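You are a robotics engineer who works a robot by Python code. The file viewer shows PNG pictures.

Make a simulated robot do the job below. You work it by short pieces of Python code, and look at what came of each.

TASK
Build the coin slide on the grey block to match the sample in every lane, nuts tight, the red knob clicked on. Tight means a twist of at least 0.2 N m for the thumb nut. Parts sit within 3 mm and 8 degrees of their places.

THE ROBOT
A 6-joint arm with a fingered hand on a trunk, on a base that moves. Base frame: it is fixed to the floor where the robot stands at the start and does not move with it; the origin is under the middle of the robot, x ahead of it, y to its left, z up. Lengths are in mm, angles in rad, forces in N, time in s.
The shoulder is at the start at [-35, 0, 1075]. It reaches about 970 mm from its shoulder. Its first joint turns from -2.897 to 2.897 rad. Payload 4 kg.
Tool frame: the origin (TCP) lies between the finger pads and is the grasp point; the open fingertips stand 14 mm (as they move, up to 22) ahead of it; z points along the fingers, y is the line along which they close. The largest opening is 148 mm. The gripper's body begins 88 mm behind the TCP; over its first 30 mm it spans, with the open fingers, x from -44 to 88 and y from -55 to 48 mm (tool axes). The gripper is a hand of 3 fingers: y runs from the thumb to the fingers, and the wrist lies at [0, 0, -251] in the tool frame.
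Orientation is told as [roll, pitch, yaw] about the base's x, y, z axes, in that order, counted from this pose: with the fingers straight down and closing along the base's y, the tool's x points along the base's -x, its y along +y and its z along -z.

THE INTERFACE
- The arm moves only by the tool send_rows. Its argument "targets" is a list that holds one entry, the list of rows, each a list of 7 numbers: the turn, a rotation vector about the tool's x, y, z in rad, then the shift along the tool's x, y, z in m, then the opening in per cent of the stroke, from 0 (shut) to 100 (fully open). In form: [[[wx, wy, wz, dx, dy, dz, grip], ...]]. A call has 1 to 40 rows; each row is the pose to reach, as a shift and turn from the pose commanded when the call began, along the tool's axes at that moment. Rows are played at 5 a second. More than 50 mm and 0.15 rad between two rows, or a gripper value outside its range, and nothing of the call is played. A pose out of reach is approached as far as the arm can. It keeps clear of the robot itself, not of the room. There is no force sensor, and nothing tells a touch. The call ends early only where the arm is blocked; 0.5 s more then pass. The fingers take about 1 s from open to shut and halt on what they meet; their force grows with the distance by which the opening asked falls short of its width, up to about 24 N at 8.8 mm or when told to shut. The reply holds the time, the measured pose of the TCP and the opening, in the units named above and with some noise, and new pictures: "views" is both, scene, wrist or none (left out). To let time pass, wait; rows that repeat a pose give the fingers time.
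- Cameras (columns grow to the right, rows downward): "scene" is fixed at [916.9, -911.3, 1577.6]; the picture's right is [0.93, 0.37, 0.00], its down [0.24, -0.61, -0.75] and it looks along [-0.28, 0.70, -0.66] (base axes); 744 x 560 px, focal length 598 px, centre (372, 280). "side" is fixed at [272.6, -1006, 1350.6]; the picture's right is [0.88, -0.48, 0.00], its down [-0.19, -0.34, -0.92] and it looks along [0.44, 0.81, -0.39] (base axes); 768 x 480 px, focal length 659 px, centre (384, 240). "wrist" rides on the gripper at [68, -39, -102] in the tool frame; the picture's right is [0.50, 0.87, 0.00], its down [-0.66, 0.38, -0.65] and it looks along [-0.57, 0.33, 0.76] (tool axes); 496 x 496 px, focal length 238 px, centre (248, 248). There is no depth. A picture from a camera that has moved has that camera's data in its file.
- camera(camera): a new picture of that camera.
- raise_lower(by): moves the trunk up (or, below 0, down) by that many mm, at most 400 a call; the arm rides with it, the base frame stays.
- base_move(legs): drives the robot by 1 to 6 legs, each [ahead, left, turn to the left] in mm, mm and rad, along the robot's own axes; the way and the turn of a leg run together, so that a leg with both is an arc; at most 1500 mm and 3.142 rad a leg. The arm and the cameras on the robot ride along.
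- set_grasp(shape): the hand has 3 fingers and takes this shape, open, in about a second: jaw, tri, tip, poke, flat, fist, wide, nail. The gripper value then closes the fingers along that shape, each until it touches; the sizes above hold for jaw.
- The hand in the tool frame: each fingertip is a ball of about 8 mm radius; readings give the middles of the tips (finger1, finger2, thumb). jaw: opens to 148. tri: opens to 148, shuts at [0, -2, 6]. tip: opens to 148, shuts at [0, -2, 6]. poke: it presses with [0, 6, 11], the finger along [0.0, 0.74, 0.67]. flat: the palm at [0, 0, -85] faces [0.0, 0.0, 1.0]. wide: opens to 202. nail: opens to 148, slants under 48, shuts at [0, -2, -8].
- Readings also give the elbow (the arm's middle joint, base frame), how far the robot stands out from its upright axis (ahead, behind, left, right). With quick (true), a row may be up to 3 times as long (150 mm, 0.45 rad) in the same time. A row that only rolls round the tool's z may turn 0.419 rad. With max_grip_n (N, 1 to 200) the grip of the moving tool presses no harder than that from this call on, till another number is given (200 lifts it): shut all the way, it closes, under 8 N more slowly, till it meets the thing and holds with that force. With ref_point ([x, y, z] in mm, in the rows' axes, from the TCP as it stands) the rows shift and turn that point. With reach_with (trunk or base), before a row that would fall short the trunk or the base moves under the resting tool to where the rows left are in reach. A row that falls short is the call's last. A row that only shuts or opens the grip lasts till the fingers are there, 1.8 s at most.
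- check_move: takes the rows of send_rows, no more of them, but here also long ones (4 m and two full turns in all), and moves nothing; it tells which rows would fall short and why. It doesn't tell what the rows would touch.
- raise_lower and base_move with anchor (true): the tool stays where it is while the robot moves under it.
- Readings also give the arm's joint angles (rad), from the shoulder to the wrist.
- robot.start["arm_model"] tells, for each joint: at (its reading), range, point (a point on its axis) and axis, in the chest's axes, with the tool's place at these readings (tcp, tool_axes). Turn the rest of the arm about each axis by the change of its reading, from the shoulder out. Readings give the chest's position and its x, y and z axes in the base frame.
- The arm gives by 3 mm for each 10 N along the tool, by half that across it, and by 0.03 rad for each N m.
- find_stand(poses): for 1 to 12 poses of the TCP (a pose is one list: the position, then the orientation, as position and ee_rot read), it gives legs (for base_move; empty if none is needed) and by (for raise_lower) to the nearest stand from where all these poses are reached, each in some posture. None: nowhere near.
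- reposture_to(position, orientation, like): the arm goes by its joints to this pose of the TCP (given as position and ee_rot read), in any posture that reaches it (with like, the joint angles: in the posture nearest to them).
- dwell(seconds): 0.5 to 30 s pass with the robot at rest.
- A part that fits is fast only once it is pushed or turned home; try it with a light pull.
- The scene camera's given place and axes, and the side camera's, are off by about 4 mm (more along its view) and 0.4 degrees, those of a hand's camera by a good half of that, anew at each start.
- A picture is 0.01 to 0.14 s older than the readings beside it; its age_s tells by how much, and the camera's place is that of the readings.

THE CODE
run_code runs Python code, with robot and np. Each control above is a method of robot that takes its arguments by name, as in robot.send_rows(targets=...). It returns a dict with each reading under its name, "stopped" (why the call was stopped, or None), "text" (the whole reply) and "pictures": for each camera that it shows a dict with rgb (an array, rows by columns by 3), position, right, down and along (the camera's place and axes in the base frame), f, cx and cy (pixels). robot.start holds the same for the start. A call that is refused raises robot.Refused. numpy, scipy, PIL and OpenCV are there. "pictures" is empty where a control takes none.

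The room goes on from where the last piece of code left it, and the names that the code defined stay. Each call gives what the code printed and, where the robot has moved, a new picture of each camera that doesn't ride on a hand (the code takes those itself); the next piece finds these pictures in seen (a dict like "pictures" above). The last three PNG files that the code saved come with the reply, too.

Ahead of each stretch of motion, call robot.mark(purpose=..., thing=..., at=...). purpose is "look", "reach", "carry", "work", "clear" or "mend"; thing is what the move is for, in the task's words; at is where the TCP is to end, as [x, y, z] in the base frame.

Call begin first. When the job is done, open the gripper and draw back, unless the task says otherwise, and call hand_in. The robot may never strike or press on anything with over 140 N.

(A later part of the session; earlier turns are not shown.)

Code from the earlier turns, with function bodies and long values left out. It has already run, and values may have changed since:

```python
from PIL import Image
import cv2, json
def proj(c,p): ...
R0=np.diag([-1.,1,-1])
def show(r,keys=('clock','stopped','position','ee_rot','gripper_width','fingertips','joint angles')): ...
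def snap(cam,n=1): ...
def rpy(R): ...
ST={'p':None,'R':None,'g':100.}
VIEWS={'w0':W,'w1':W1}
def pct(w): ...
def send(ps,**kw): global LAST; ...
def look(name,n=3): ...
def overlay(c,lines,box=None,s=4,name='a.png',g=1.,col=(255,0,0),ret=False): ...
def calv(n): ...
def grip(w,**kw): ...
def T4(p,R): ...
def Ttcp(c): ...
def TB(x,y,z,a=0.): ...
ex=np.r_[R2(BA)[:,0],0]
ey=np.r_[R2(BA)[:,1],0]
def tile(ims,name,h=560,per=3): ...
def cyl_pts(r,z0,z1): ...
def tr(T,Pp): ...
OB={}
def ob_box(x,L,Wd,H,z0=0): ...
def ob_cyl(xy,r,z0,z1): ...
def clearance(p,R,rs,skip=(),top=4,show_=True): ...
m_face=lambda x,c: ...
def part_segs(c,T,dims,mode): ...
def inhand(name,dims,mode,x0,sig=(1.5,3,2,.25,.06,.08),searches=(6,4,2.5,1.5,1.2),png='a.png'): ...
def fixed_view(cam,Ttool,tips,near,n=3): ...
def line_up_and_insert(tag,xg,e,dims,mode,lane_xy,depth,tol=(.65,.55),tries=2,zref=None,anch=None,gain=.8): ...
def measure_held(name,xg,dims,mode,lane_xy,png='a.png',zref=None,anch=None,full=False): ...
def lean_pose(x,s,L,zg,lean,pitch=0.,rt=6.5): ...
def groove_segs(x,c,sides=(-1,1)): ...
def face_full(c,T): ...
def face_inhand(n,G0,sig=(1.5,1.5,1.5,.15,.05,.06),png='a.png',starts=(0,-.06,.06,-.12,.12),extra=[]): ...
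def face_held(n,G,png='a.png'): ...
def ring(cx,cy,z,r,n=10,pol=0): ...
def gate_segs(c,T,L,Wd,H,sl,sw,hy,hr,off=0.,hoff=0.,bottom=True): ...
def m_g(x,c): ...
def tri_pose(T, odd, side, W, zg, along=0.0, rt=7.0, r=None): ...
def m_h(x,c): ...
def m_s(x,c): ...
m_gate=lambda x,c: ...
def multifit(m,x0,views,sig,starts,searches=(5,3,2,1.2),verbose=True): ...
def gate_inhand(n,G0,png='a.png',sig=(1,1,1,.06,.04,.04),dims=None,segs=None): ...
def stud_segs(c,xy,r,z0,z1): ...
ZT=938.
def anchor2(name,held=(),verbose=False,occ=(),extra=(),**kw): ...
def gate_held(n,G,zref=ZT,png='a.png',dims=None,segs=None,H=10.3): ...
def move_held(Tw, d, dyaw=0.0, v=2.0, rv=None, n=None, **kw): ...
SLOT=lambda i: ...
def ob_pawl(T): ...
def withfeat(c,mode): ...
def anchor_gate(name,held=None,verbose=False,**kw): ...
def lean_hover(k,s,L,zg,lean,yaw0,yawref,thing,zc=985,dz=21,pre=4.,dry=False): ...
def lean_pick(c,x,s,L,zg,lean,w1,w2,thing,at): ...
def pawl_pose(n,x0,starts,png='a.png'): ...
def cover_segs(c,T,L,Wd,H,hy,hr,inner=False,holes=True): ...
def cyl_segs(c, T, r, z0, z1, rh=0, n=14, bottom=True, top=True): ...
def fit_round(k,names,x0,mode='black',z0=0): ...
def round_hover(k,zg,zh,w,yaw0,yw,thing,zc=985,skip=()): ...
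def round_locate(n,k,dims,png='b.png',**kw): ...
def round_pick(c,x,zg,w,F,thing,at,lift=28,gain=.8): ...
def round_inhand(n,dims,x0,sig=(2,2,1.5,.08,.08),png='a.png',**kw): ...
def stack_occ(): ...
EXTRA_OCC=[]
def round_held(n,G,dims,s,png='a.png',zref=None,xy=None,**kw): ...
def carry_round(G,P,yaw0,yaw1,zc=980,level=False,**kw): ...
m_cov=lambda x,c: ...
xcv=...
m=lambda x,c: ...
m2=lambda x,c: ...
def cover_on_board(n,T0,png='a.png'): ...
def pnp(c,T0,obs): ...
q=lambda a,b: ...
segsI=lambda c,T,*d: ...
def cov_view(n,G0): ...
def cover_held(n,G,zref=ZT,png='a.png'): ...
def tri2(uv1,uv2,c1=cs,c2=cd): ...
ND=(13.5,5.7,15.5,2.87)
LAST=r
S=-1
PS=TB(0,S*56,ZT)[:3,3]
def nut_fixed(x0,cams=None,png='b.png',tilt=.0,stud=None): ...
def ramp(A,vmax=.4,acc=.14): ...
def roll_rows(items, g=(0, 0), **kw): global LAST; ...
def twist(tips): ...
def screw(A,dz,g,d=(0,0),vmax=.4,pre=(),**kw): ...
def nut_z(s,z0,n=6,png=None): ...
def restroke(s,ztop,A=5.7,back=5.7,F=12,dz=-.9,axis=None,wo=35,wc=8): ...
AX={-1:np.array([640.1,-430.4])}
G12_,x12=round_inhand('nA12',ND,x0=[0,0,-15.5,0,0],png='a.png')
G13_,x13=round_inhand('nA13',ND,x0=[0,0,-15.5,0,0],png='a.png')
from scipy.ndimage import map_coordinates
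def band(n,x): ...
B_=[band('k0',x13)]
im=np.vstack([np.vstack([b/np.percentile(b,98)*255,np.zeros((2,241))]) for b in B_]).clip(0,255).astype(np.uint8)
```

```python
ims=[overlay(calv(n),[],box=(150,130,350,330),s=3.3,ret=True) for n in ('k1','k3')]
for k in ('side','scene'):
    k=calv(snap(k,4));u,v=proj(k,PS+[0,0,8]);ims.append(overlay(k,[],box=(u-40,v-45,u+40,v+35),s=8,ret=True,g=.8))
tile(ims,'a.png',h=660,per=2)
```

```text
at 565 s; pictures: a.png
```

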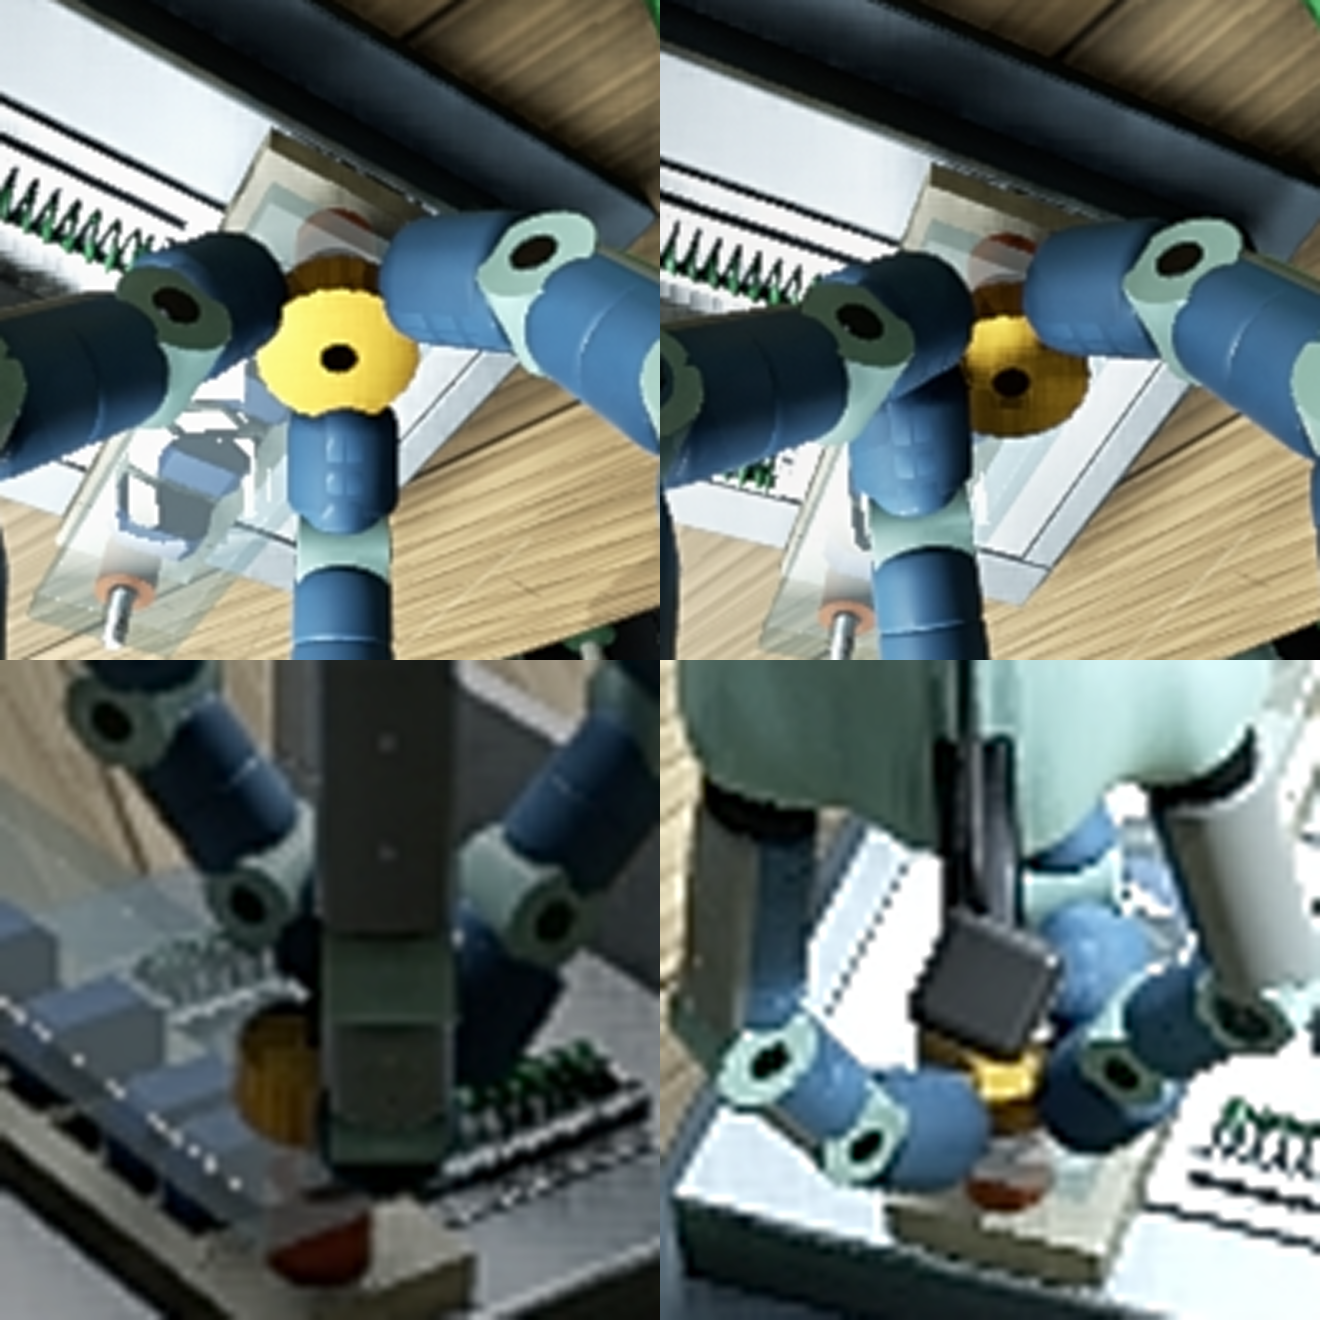

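```python
robot.mark(purpose='mend',thing='thumb nut',at=np.r_[AX[S],944.3].round(1).tolist())
d=np.r_[AX[S],944.3]-ST['p']
r=roll_rows([(0,[0,0,0],pct(38))]+[(t,d,pct(38)) for t in ramp(-.75)],(0,0),max_grip_n=16);show(r)
print('lag free',round(r['ee_rot'][2]-rpy(ST['R'])[2],4))
zz=nut_z(S,945.2,n=3,png='b.png')
robot.mark(purpose='work',thing='thumb nut',at=np.r_[AX[S],944.3].round(1).tolist())
r=roll_rows([(0,[0,0,0],pct(8))]+[(.06,[0,0,0],pct(8)),(.14,[0,0,0],pct(8)),(.2,[0,0,0],pct(8))],(0,0));show(r)
print(twist(r['fingertips']),'lag',round(r['ee_rot'][2]-rpy(ST['R'])[2],4))
look('k4',3);_,xk=round_inhand('k4',ND,x0=[0,0,-15.5,0,0],png=None);B_=[band('k4',xk)]
def probe(i,step=.07):
    r=roll_rows([(step,[0,0,0],ST['g'])],(0,0));n='k%d'%i;look(n,3);B_.append(band(n,xk))
    print(r['fingertips'],twist(r['fingertips']),r['joint angles'][-1],'lag',round(r['ee_rot'][2]-rpy(ST['R'])[2],4),r['gripper_width'])
    im=np.vstack([np.vstack([b/np.percentile(b,98)*255,np.zeros((2,241))]) for b in B_]).clip(0,255).astype(np.uint8)
    Image.fromarray(cv2.resize(im,None,fx=5,fy=5,interpolation=cv2.INTER_CUBIC)).save('a.png')
    return abs(twist(r['fingertips']))<.2
probe(5)
```

```text
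{'clock': 566.8, 'stopped': None, 'position': [640.1, -429.3, 944.9], 'ee_rot': [0.0, -0.003, 2.272], 'gripper_width': 40.1, 'fingertips': [[23.6, 14.5, 6.7], [-24.6, 14.4, 5.4], [0.5, -27.6, 6.9]], 'joint angles': [0.688, 0.738, 0.0, 1.075, 0.113, 1.201, 1.426]}
lag free -0.0012
nut top z by side camera 945.54 res px [0.3, 0.01]
{'clock': 568.4, 'stopped': None, 'position': [640.6, -430.1, 944.2], 'ee_rot': [-0.001, -0.004, 2.076], 'gripper_width': 24.8, 'fingertips': [[17.1, 7.3, 5.1], [-15.1, 11.1, 4.9], [0.4, -18.2, 5.5]], 'joint angles': [0.689, 0.74, 0.0, 1.075, 0.117, 1.201, 1.62]}
-0.07 lag 0.0028
k4 tcp [639.74, -429.66, 944.52] [-0.0006, -0.005, 2.0737] cmd [640.1, -430.4, 944.3] [0.0, 0.0, 2.0732]
fit [-0.094, 0.57, -15.403, -0.007, 0.009] sd [0.573, 0.391, 0.831, 0.031, 0.025] 68 50 0.24
tips [[-17.0, 6.7, 10.2], [15.2, 10.5, 10.7], [-0.3, -18.8, 9.8]]
k5 tcp [639.57, -430.14, 943.76] [-0.0027, -0.0054, 2.01] cmd [640.1, -430.4, 944.3] [0.0, 0.0, 2.0032]
[[16.4, 7.9, 5.2], [-15.1, 10.4, 5.0], [0.4, -18.2, 5.5]] -0.044 1.686 lag 0.0048 25.3
at 569 s; pictures: scene, side, b.png, a.png
```

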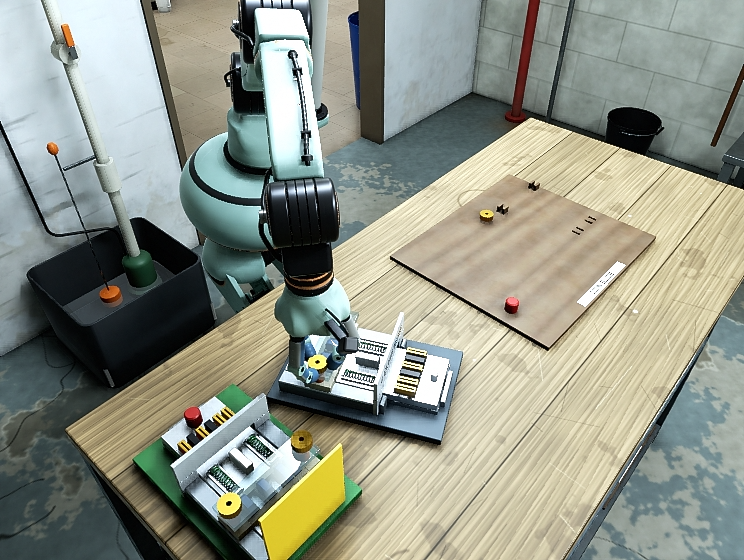

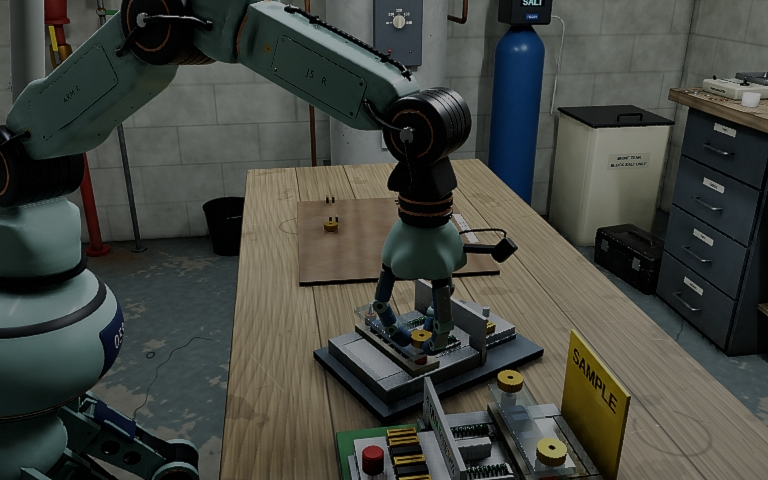

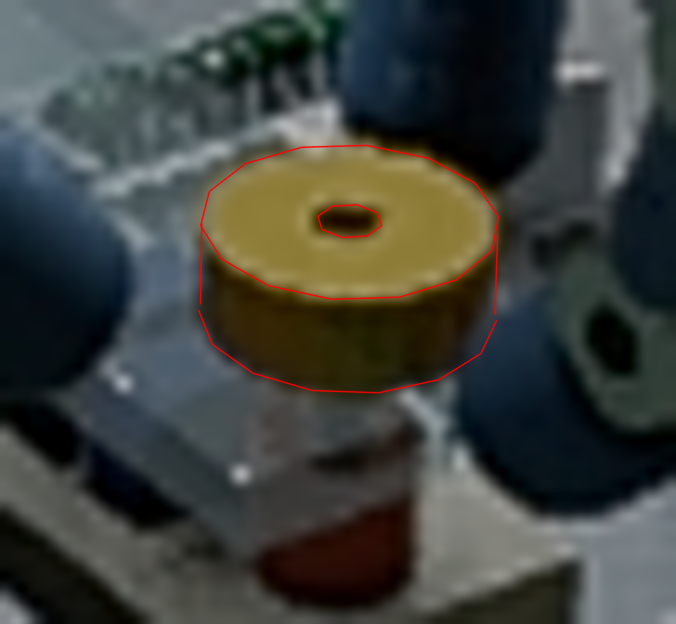

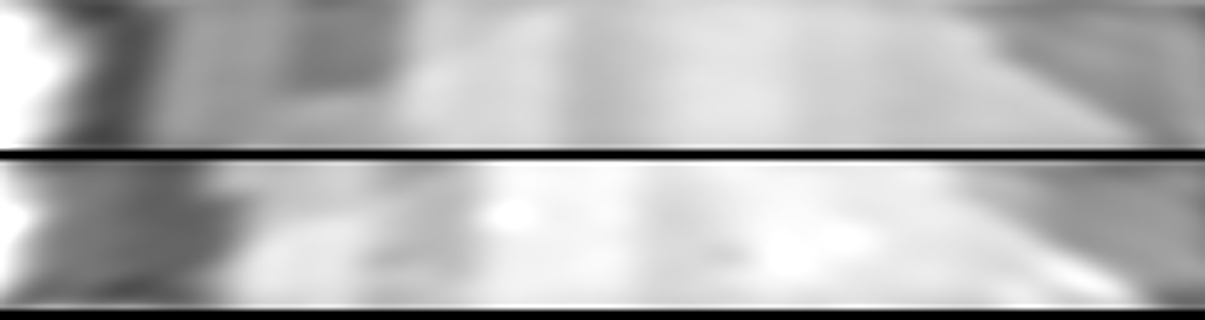

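```python
del OB['nutA'];OB['nut-1']=ob_cyl(PS[:2],13.6,930,946);EXTRA_OCC.append(tr(TB(0,-56,930),cyl_pts(15,0,17)))
OB['holder']=ob_box([782,135,870,0,0,xcv[5]],26,26,18)
y0=rpy(ST['R'])[2]-2*np.pi;YN=-2.3;print(y0)
robot.mark(purpose='clear',thing='thumb nut',at=(ST['p']+[0,0,35]).round(1).tolist())
r=grip(42,views='none');show(r)
round_hover('nutB',886.3,912,42,y0,YN,'thumb nut',zc=982,skip=('nutB',))
look('nB1');xB=round_locate('nB1','nutB',ND);print(xB)
overlay(calv('nB1'),[],box=(0,0,496,496),s=2,name='a.png')
print(clearance(np.r_[xB[:2],886],ST['R'],29.,skip=('nutB',)))
```

```text
-4.279999999999999
{'clock': 570.2, 'stopped': None, 'position': [640.8, -429.8, 944.7], 'ee_rot': [-0.002, -0.004, 2.006], 'gripper_width': 42.8, 'fingertips': [[25.4, 14.0, 6.4], [-25.2, 14.6, 6.2], [0.5, -28.3, 4.7]], 'joint angles': [0.689, 0.74, 0.0, 1.073, 0.117, 1.204, 1.689]}
22 [(5.6, 'cover', 'f2'), (11.2, 'nut-1', 'f2'), (15.7, 'holder', 'f1')]
{'clock': 575.0, 'stopped': None, 'position': [756.0, 93.7, 911.9], 'ee_rot': [0.0, -0.005, -2.301], 'gripper_width': 42.8, 'fingertips': [[24.5, 15.5, 5.8], [-25.2, 14.6, 6.2], [0.5, -28.3, 4.7]], 'joint angles': [-0.302, 0.361, 0.0, 1.833, -0.075, 0.789, 0.789]}
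nB1 tcp [755.34, 94.12, 912.04] [0.0017, -0.004, -2.2998] cmd [757.35, 93.75, 912.0] [0.0, 0.0, -2.3]
fit [757.104, 92.702, 869.926] sd [0.156, 0.32, 0.52] 98 79 0.25
b.png box 204 161 304 256 scale 6
[757.1  92.7 869.9]
a.png box 0 0 496 496 scale 2
[(2.0, 'board', 'f1'), (4.1, 'holder', 'f1'), (200.7, 'knob', 'f2'), (324.4, 'face', 'f2')]
[(2.0, 'board', 'f1'), (4.1, 'holder', 'f1'), (200.7, 'knob', 'f2'), (324.4, 'face', 'f2'), (331.4, 'lug1', 'f2'), (331.7, 'rail1', 'f2'), (348.0, 'cover', 'f2'), (348.9, 'slide', 'f2'), (350.2, 'gate', 'f2'), (352.8, 'L6', 'f2'), (358.1, 'sp1', 'f2'), (362.8, 'rim1', 'f2'), (363.6, 'stud1', 'f2'), (366.6, 'spring1', 'f2'), (366.7, 'L5', 'f2'), (377.1, 'P6', 'f2'), (380.7, 'L4', 'f2'), (387.4, 'post', 'f2'), (393.7, 'handle', 'f2'), (394.7, 'L3', 'f2'), (403.4, 'P4', 'f2'), (408.6, 'L2', 'f2'), (419.7, 'rim-1', 'f2'), (422.6, 'L1', 'f2'), (423.5, 'spring-1', 'f2'), (430.0, 'P2', 'f2'), (443.3, 'P1', 'f2'), (443.8, 'rail-1', 'f2'), (444.1, 'lug-1', 'f2'), (457.7, 'nut-1', 'f2'), (463.2, 'sp-1', 'f2'), (468.6, 'stud-1', 'f2')]
at 575 s; pictures: scene, side, b.png, a.png
```

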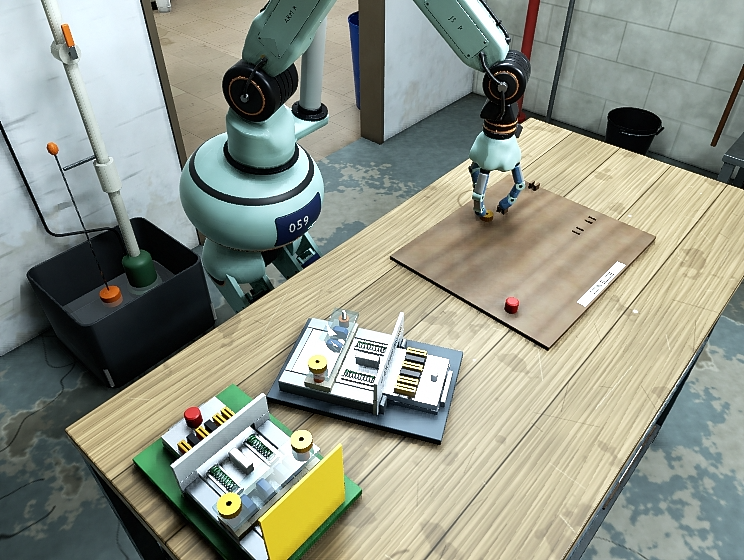

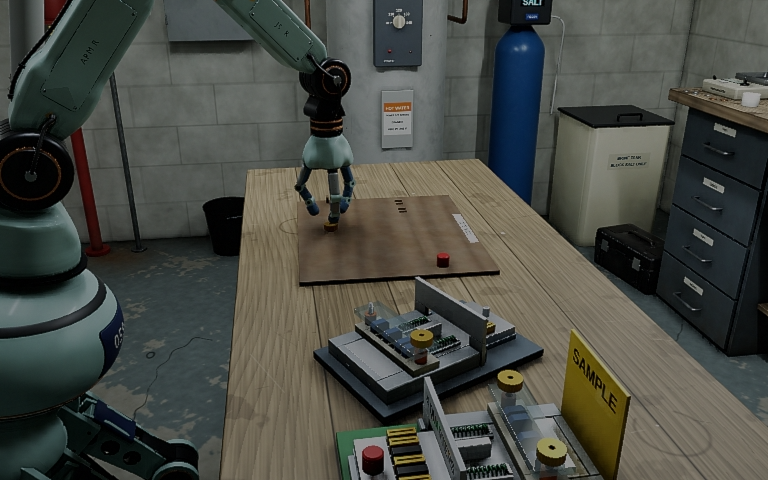

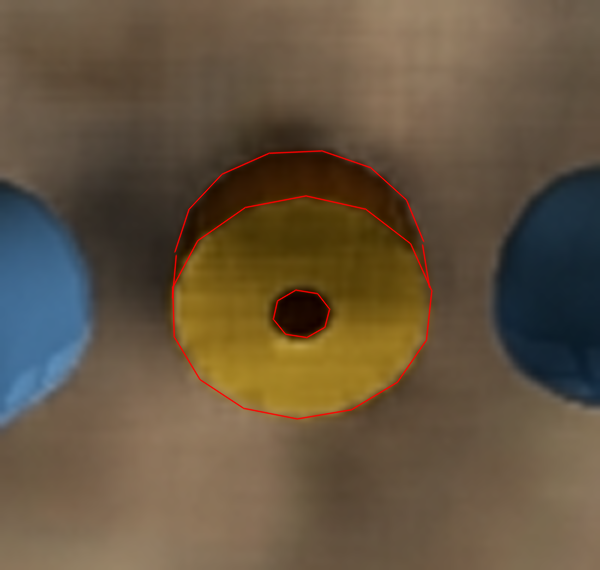

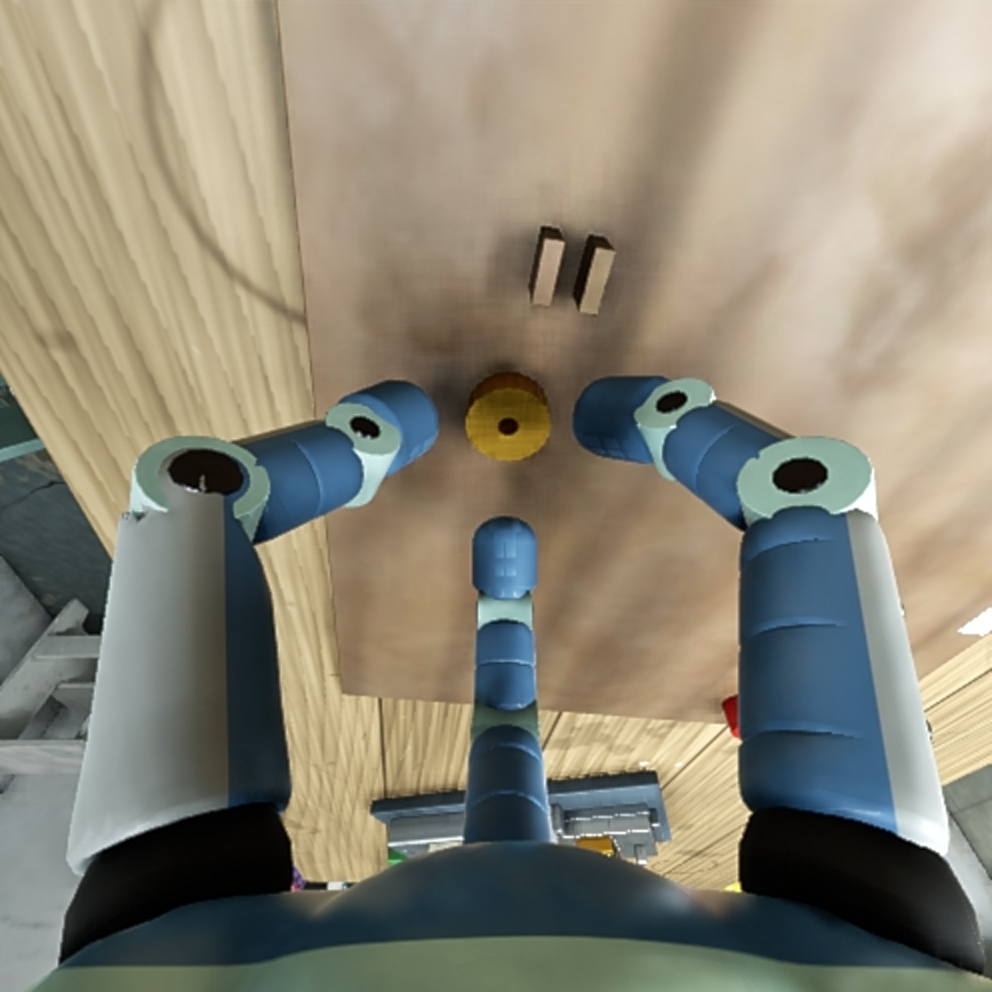

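```python
S=1;PS=TB(0,S*56,ZT)[:3,3];Y0=0.36
round_pick(VIEWS['nB1'],xB,886.3,12,8,'thumb nut',PS+[0,0,15])
look('nB2');GB,x=round_inhand('nB2',ND,x0=[0,0,-15.4,0,0],png=None);print(x)
assert abs(x[0])<3 and abs(x[1])<3.5 and LAST['gripper_width']>17
carry_round(GB,PS+[0.5,0,4.5],YN,Y0,zc=982,send_kw=dict(views='none'))
print(LAST['text'])
look('nB3');GB,x=round_inhand('nB3',ND,x0=x,png=None);print(x)
e,Tw,a=round_held('nB3',GB,ND,S)
pt=nut_fixed(PS+[0,0,20.5])
```

```text
{'position': [757.5, 92.2, 887.0], 'fingertips': [[24.5, 15.5, 5.8], [-25.2, 14.6, 6.2], [0.5, -28.3, 4.7]]}
{'gripper_width': 22.3, 'fingertips': [[16.7, 9.2, 6.6], [-15.7, 9.5, 5.8], [-0.1, -18.9, 5.8]]}
{'clock': 578.9, 'stopped': None, 'position': [759.8, 93.0, 913.6], 'ee_rot': [0.001, -0.005, -2.301], 'gripper_width': 22.6, 'fingertips': [[16.7, 9.2, 6.6], [-15.7, 9.5, 5.8], [-0.1, -18.9, 5.8]], 'joint angles': [-0.3, 0.363, 0.0, 1.822, -0.073, 0.798, 0.785]}
nB2 tcp [758.7, 92.65, 914.92] [0.0019, -0.0036, -2.3009] cmd [758.76, 92.62, 913.99] [0.0, 0.0, -2.3]
fit [-0.516, 0.483, -16.232, -0.008, 0.005] sd [0.553, 0.354, 0.791, 0.028, 0.025] 72 57 0.27
tips [[-16.2, 8.7, 9.6], [16.2, 9.0, 10.6], [0.6, -19.4, 10.3]]
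[ -0.5   0.5 -16.2  -0.    0. ]
{'clock': 584.8, 'stopped': None, 'position': [630.4, -318.8, 958.4], 'ee_rot': [0.0, 0.001, 0.358], 'gripper_width': 23.7, 'fingertips': [[16.7, 9.2, 6.6], [-15.7, 9.5, 5.8], [0.3, -19.8, 4.3]], 'joint angles': [0.586, 0.45, 0.0, 1.55, 0.108, 1.004, -2.861]}
clock: 584.8
position: [630.4, -318.8, 958.4]
ee_rot: [0.0, 0.001, 0.358]
gripper_width: 23.7
shape: jaw
fingertips: [[16.7, 9.2, 6.6], [-15.7, 9.5, 5.8], [0.3, -19.8, 4.3]]
joint angles: [0.586, 0.45, 0.0, 1.55, 0.108, 1.004, -2.861]
elbow: [442.2, -70.9, 1362.2]
joints allow a turn about the tool's z of: [5.76, 0.0]
trunk travel left (down, up): [-227.0, 90.0]
robot x, y, heading: [299.0, 87.3, -0.292]
stands out: [492.0, 302.0, 366.0, 394.0]
chest position: [237.3, 104.5, 1079.7]
chest axes: [[0.944, -0.2842, -0.1678], [0.2883, 0.9575, 0.0], [0.1606, -0.0484, 0.9858]]
nB3 tcp [630.5, -318.04, 957.71] [-0.0002, 0.0011, 0.3584] cmd [630.77, -318.84, 958.73] [0.0, 0.0, 0.36]
fit [0.136, 0.765, -15.731, -0.004, -0.002] sd [0.562, 0.364, 0.782, 0.026, 0.023] 79 71 0.2
tips [[-16.8, 8.4, 9.2], [15.6, 8.7, 9.9], [-0.4, -20.6, 11.4]]
[  0.1   0.8 -15.7  -0.   -0. ]
fit [1.098, 0.483, -1.322, 0.0, 0.0, -0.001] sd [0.201, 0.243, 0.211, 0.001, 0.001, 0.001] n 397 med px 0.16
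offset from the stud [-0.262, 0.917, 5.304, -0.004, -0.003]
nut top in block frame [[-4.86, 47.86, 964.38]] res 0.66
at 585 s; pictures: scene, side, a.png, b.png
```

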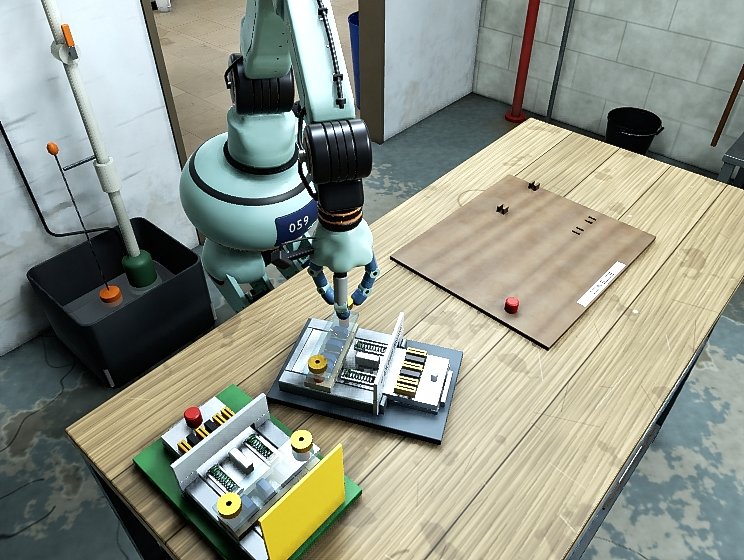

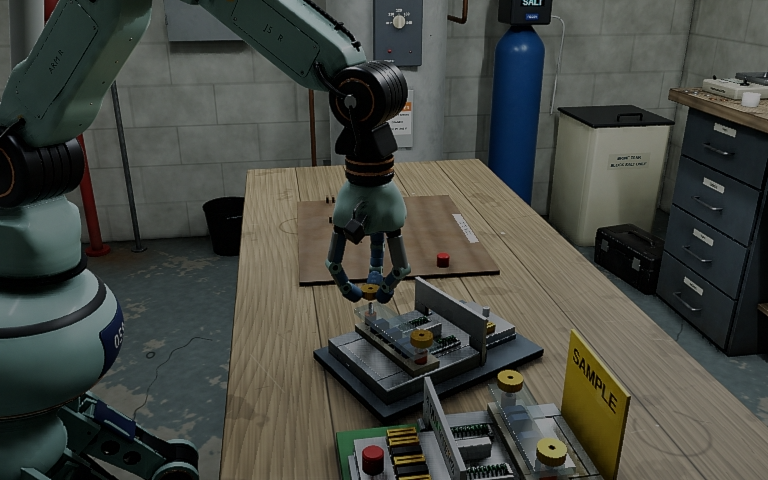

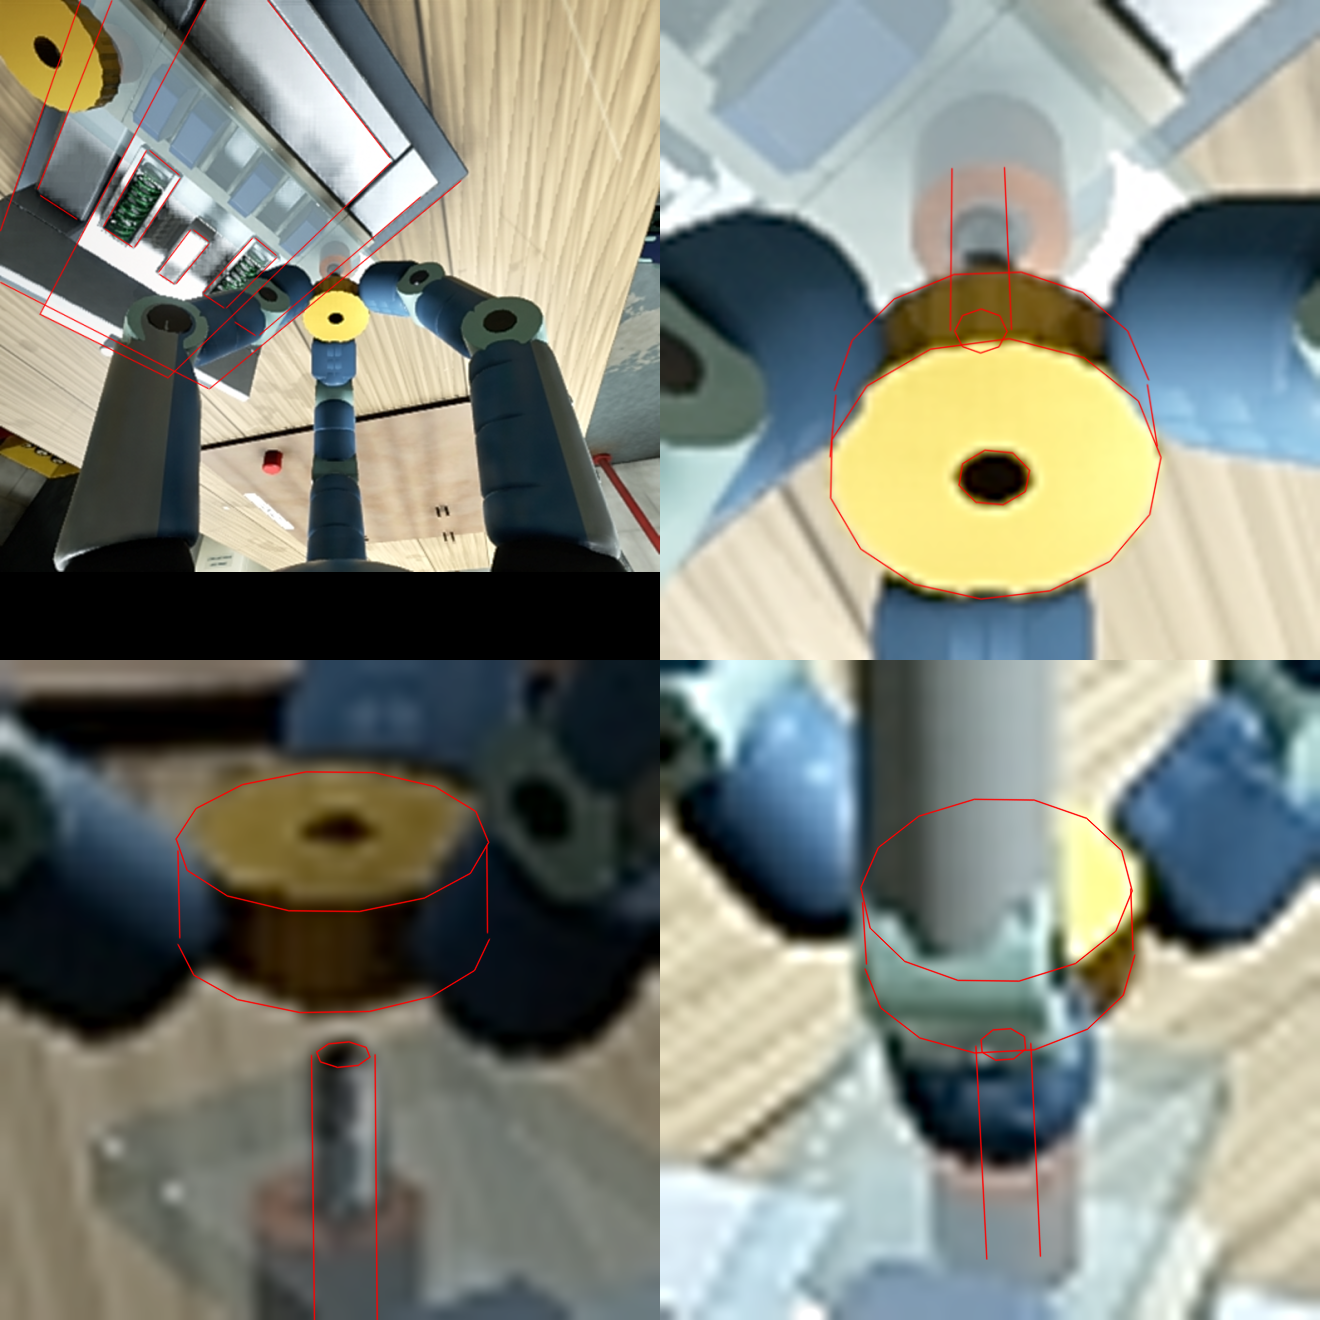

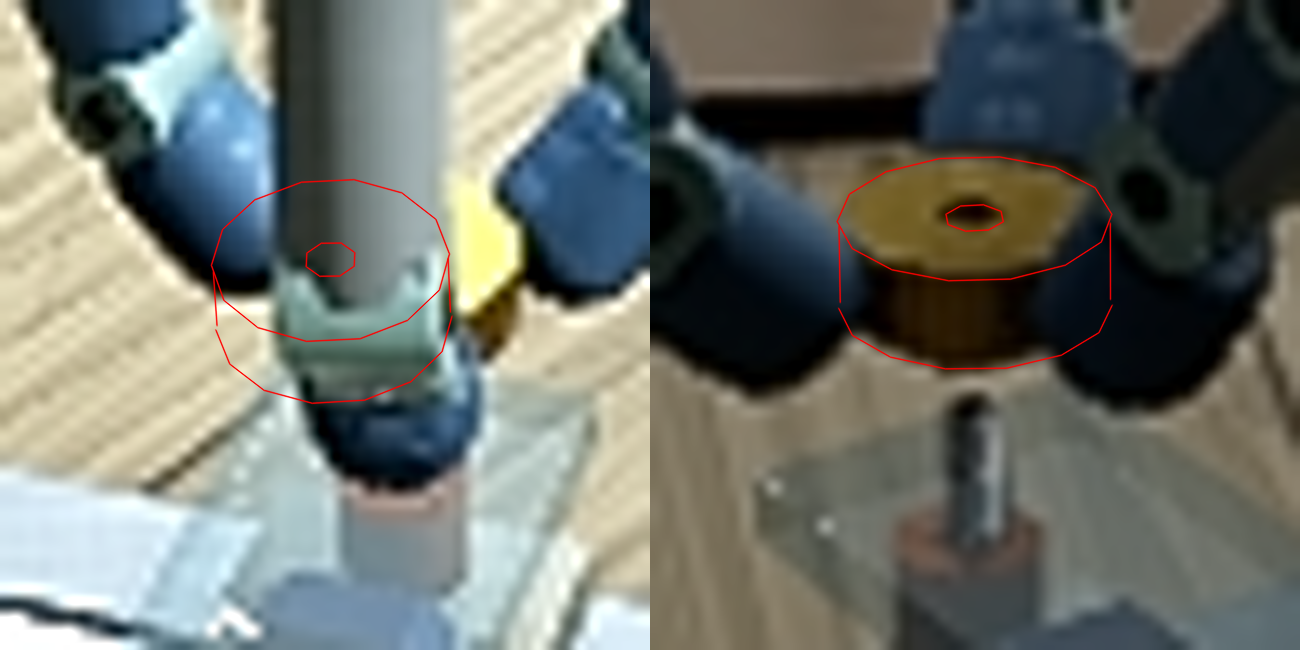

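```python
p0=ST['p'].copy();d=0.2*ex-1.2*ey
r=send([(p0+d*f+[0,0,z],ST['R'],ST['g']) for f,z in ((1,-1.5),(1,-3.5),(1,-5.5),(1,-7.3),(1,-8.6))],views='none');show(r)
look('nB4');G4,x4=round_inhand('nB4',ND,x0=x,png='a.png');print(x4)
zb=nut_z(S,950.5,png='b.png')
```

```text
{'clock': 586.2, 'stopped': None, 'position': [630.5, -320.7, 949.1], 'ee_rot': [0.0, 0.001, 0.358], 'gripper_width': 23.8, 'fingertips': [[16.7, 9.2, 6.6], [-15.7, 9.5, 5.8], [0.3, -19.8, 4.3]], 'joint angles': [0.585, 0.464, 0.0, 1.553, 0.11, 0.986, -2.862]}
nB4 tcp [630.8, -318.86, 950.92] [0.0007, 0.0001, 0.3596] cmd [631.07, -320.02, 950.13] [0.0, 0.0, 0.36]
fit [-0.107, 1.021, -15.707, -0.014, -0.006] sd [0.55, 0.366, 0.775, 0.026, 0.023] 80 67 0.17
a.png box 203 188 303 283 scale 7
tips [[-16.6, 8.2, 9.3], [15.8, 8.5, 9.9], [-0.2, -20.8, 11.1]]
[ -0.1   1.  -15.7  -0.   -0. ]
nut top z by side camera 950.58 res px [-0.1, 0.0]
at 586 s; pictures: scene, side, a.png, b.png
```

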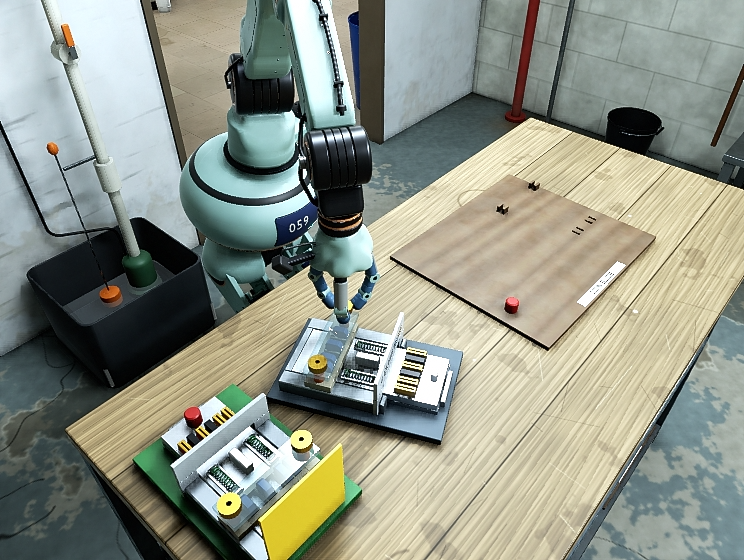

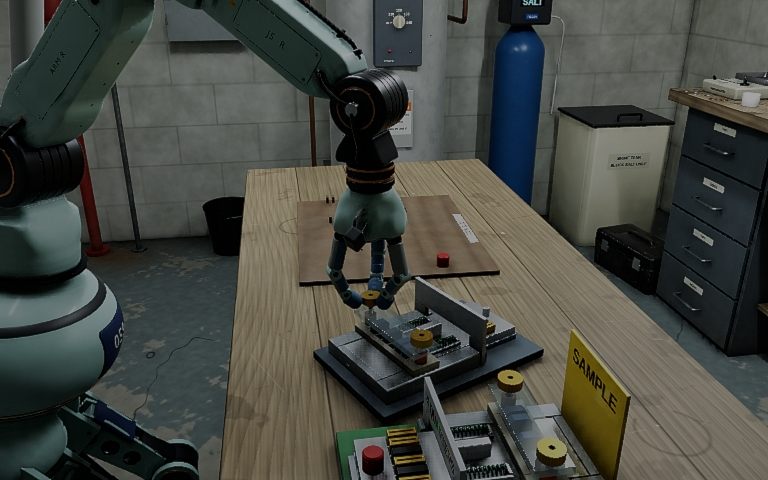

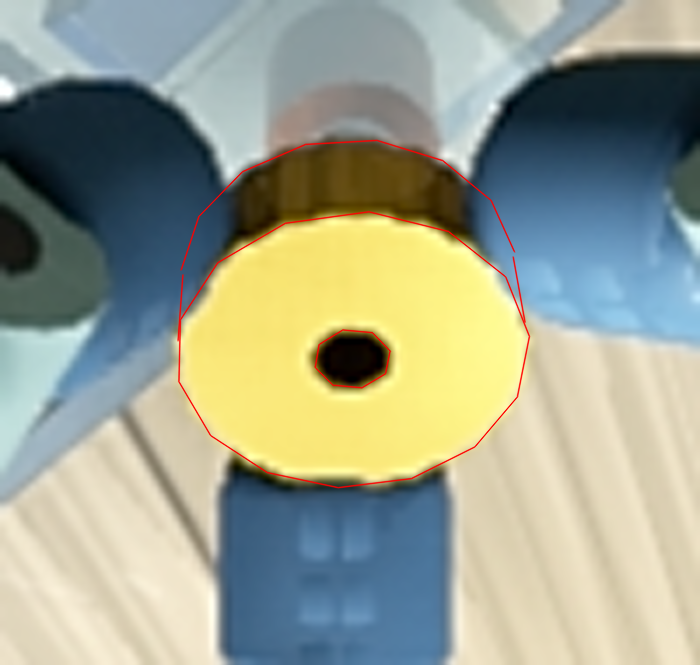

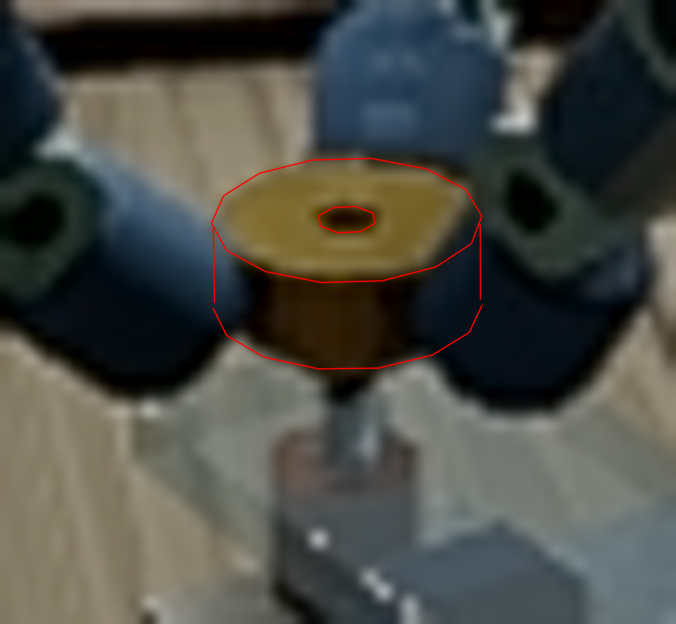

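```python
robot.mark(purpose='work',thing='thumb nut',at=np.r_[PS[:2],945.].round(1).tolist())
gB=G4[:3,3];print(gB,ST['p']+ST['R']@gB)
r=screw(5.7,-1.5,gB,pre=(-1.3,-2.3))
zb=nut_z(S,949,png='b.png')
look('nB5');G5,x5=round_inhand('nB5',ND,x0=x4,png='a.png');print(x5,ST['p']+ST['R']@G5[:3,3])
```

```text
[ 0.   0.9 15.7] [ 630.7 -319.2  934.4]
{'clock': 590.6, 'stopped': None, 'position': [630.1, -319.1, 947.6], 'ee_rot': [-0.002, -0.001, 0.941], 'gripper_width': 23.1, 'fingertips': [[16.8, 9.6, 6.2], [-16.0, 9.3, 5.0], [-0.5, -17.8, 5.1]], 'joint angles': [0.586, 0.466, 0.0, 1.559, 0.113, 0.977, 2.838]}
finger twist -0.012 cmd [ 631.5 -319.7  946.3] [0.0, 0.0, 0.943]
nut top z by side camera 949.04 res px [-0.4, 0.0]
nB5 tcp [629.98, -318.07, 948.09] [-0.0011, -0.0004, 0.9391] cmd [631.46, -319.69, 946.33] [0.0, 0.0, 0.9432]
fit [-0.231, 1.616, -15.057, 0.025, -0.002] sd [0.547, 0.362, 0.769, 0.027, 0.026] 75 61 0.21
a.png box 204 189 304 284 scale 7
tips [[-16.6, 7.9, 8.7], [16.2, 7.7, 9.8], [0.7, -19.4, 10.4]]
[ -0.2   1.6 -15.1   0.   -0. ] [ 629.8 -318.8  931.3]
at 591 s; pictures: scene, side, b.png, a.png
```

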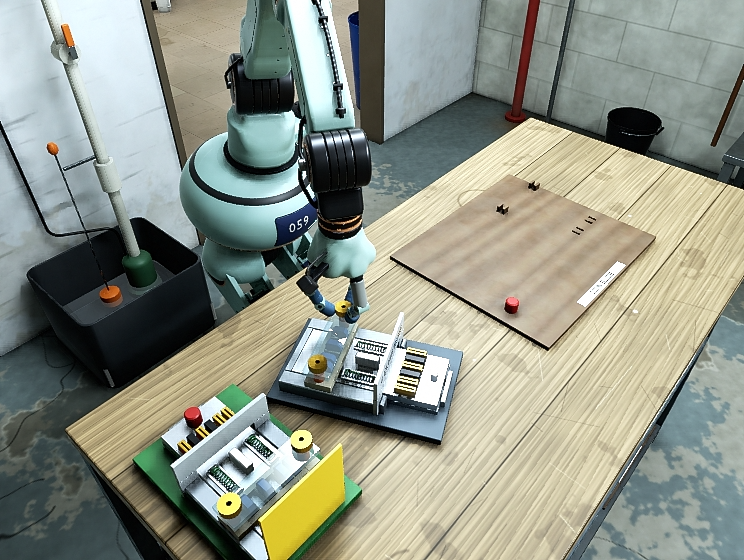

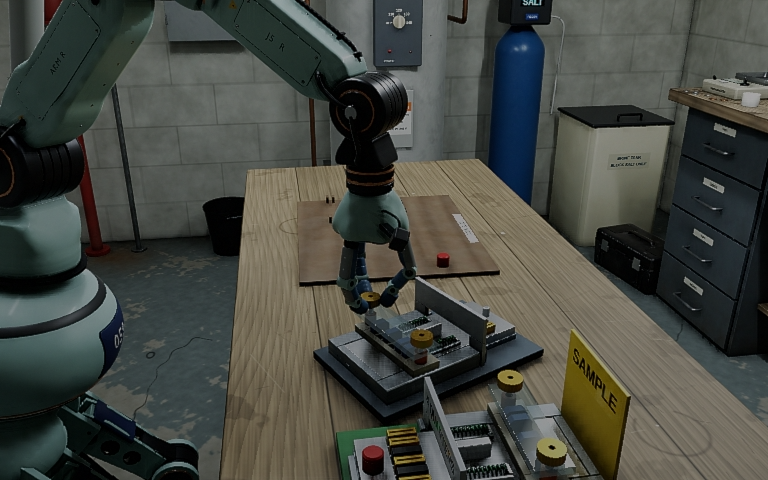

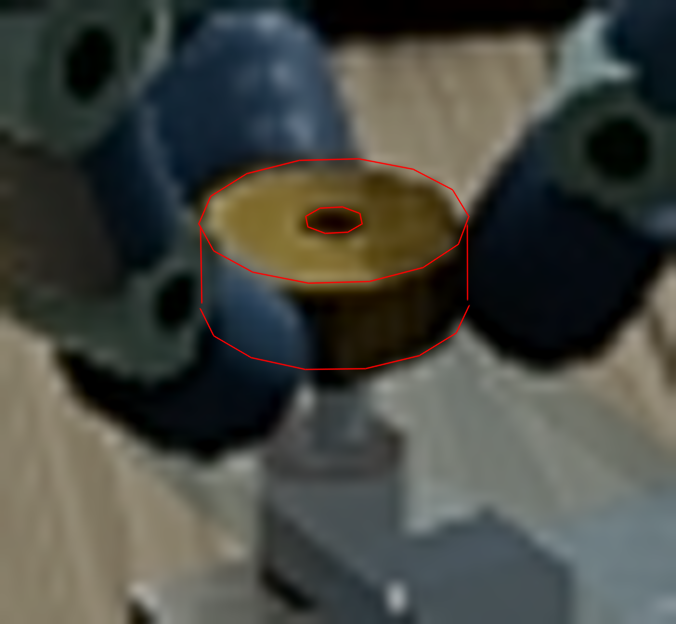

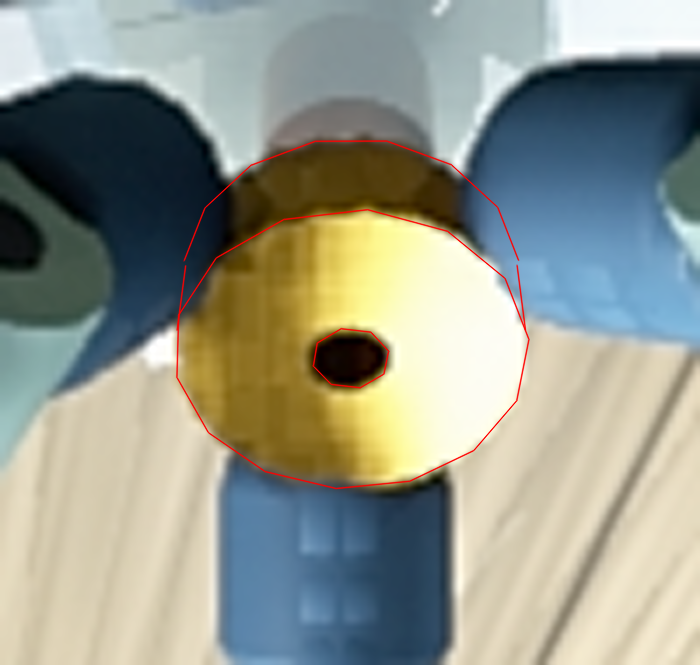

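```python
AX[1]=np.array([630.4,-319.1])
r=restroke(S,948.9-1.3,F=13)
zb2=nut_z(S,948,n=4,png='b.png')
look('nB6',2);_,x6=round_inhand('nB6',ND,x0=[0,0,-15.5,0,0],png='a.png');print(x6)
```

```text
{'clock': 600.2, 'stopped': None, 'position': [629.3, -318.7, 948.3], 'ee_rot': [0.006, -0.001, 0.94], 'gripper_width': 25.1, 'fingertips': [[15.4, 9.4, 4.7], [-14.9, 9.2, 4.8], [-0.3, -18.6, 4.8]], 'joint angles': [0.585, 0.468, 0.0, 1.557, 0.11, 0.986, 2.841]}
finger twist -0.007 cmd [ 630.4 -319.1  947.7] [0.0, 0.0, 0.943]
nut top z by side camera 948.08 res px [-0.32, 0.0]
nB6 tcp [629.38, -318.23, 945.17] [0.0055, -0.0023, 0.9388] cmd [630.4, -319.1, 947.7] [0.0, 0.0, 0.9432]
fit [-0.151, 0.126, -15.701, 0.012, 0.0] sd [0.572, 0.364, 0.802, 0.03, 0.024] 70 56 0.2
a.png box 201 187 301 282 scale 7
tips [[-15.2, 9.3, 10.9], [15.1, 9.1, 10.8], [0.5, -18.7, 11.1]]
[ -0.2   0.1 -15.7   0.    0. ]
at 600 s; pictures: scene, side, b.png, a.png
```

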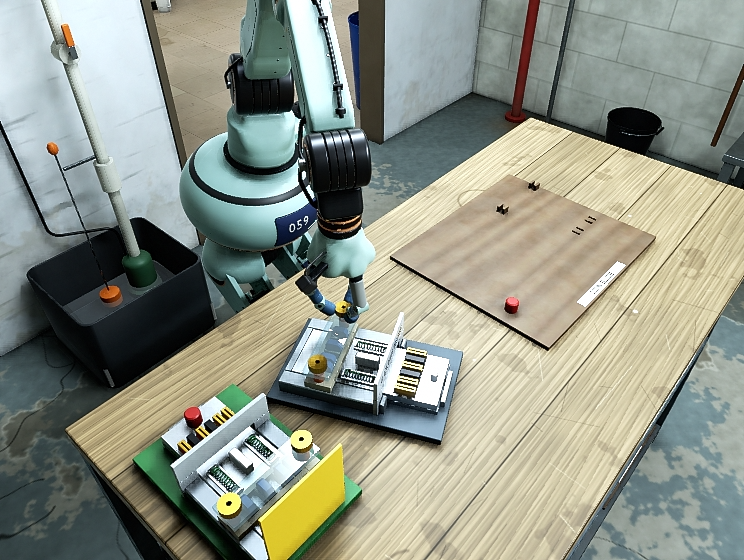

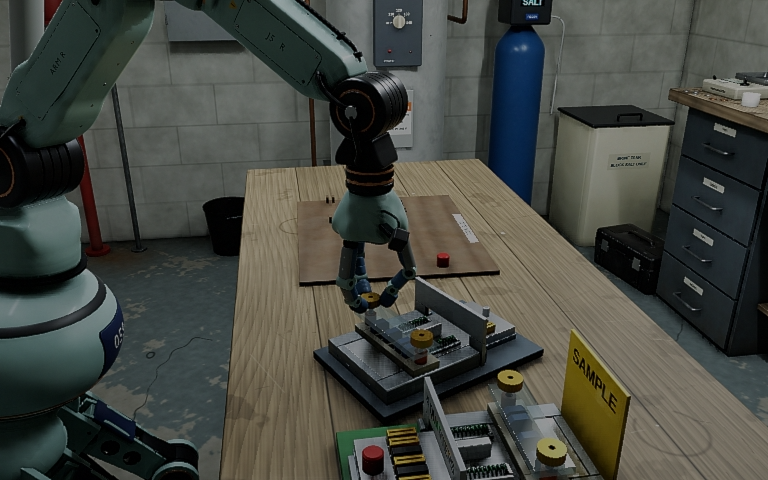

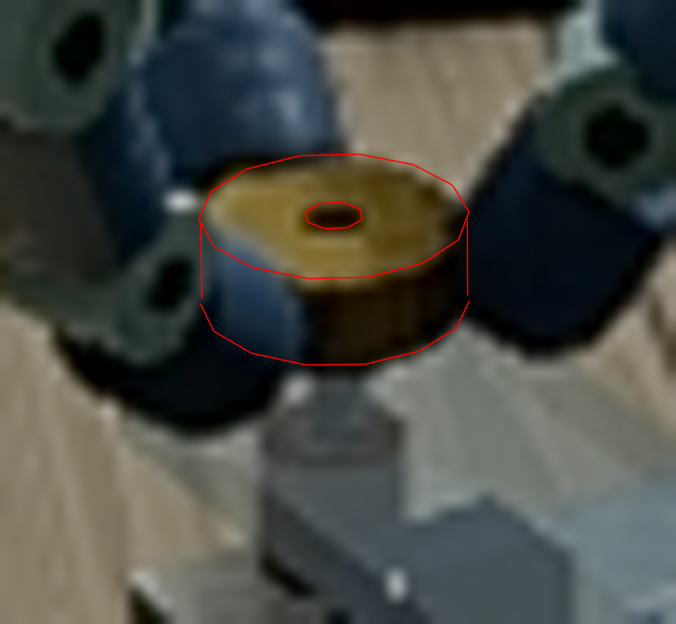

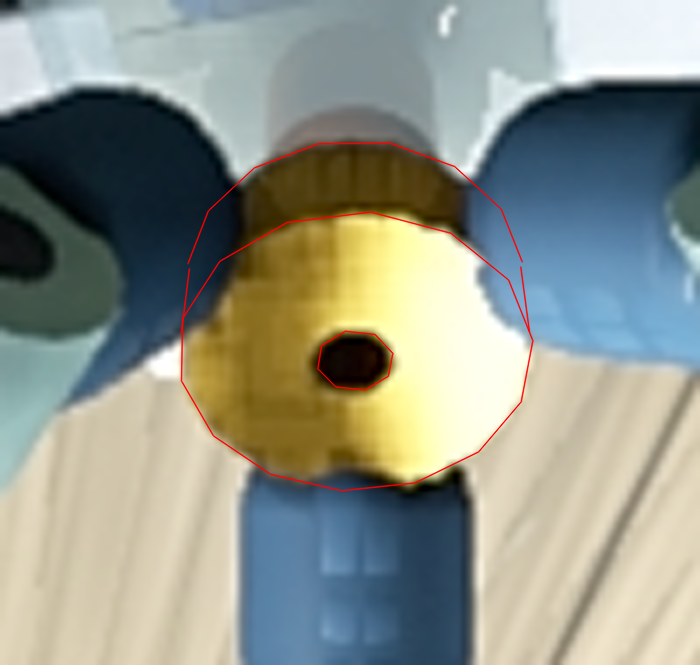

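```python
r=restroke(S,947.9-1.5,F=13)
zb3=nut_z(S,947,n=3)
if abs(twist(r['fingertips']))<.035:
    r=restroke(S,947.0-1.6,F=14)
    zb4=nut_z(S,946.1,n=4,png='b.png')
look('nB7',2);_,x7=round_inhand('nB7',ND,x0=[0,0,-15.5,0,0],png='a.png');print(x7)
```

```text
{'clock': 609.6, 'stopped': None, 'position': [629.9, -317.4, 945.4], 'ee_rot': [0.0, 0.002, 0.939], 'gripper_width': 25.5, 'fingertips': [[16.4, 8.0, 5.6], [-14.9, 9.2, 4.8], [-0.3, -18.6, 4.8]], 'joint angles': [0.585, 0.466, 0.0, 1.564, 0.11, 0.974, 2.841]}
finger twist -0.038 cmd [ 630.4 -319.1  946.5] [0.0, 0.0, 0.943]
nut top z by side camera 946.8 res px [-0.26, 0.0]
nB7 tcp [630.17, -318.09, 946.97] [-0.0003, 0.0002, 0.9381] cmd [630.4, -319.1, 946.5] [0.0, 0.0, 0.9432]
fit [-0.471, 0.356, -15.571, 0.013, -0.003] sd [0.588, 0.391, 0.841, 0.033, 0.028] 69 50 0.31
a.png box 202 187 302 282 scale 7
tips [[-15.9, 7.6, 9.9], [15.4, 8.8, 10.6], [0.8, -19.0, 11.0]]
[ -0.5   0.4 -15.6   0.   -0. ]
at 610 s; pictures: scene, side, a.png
```

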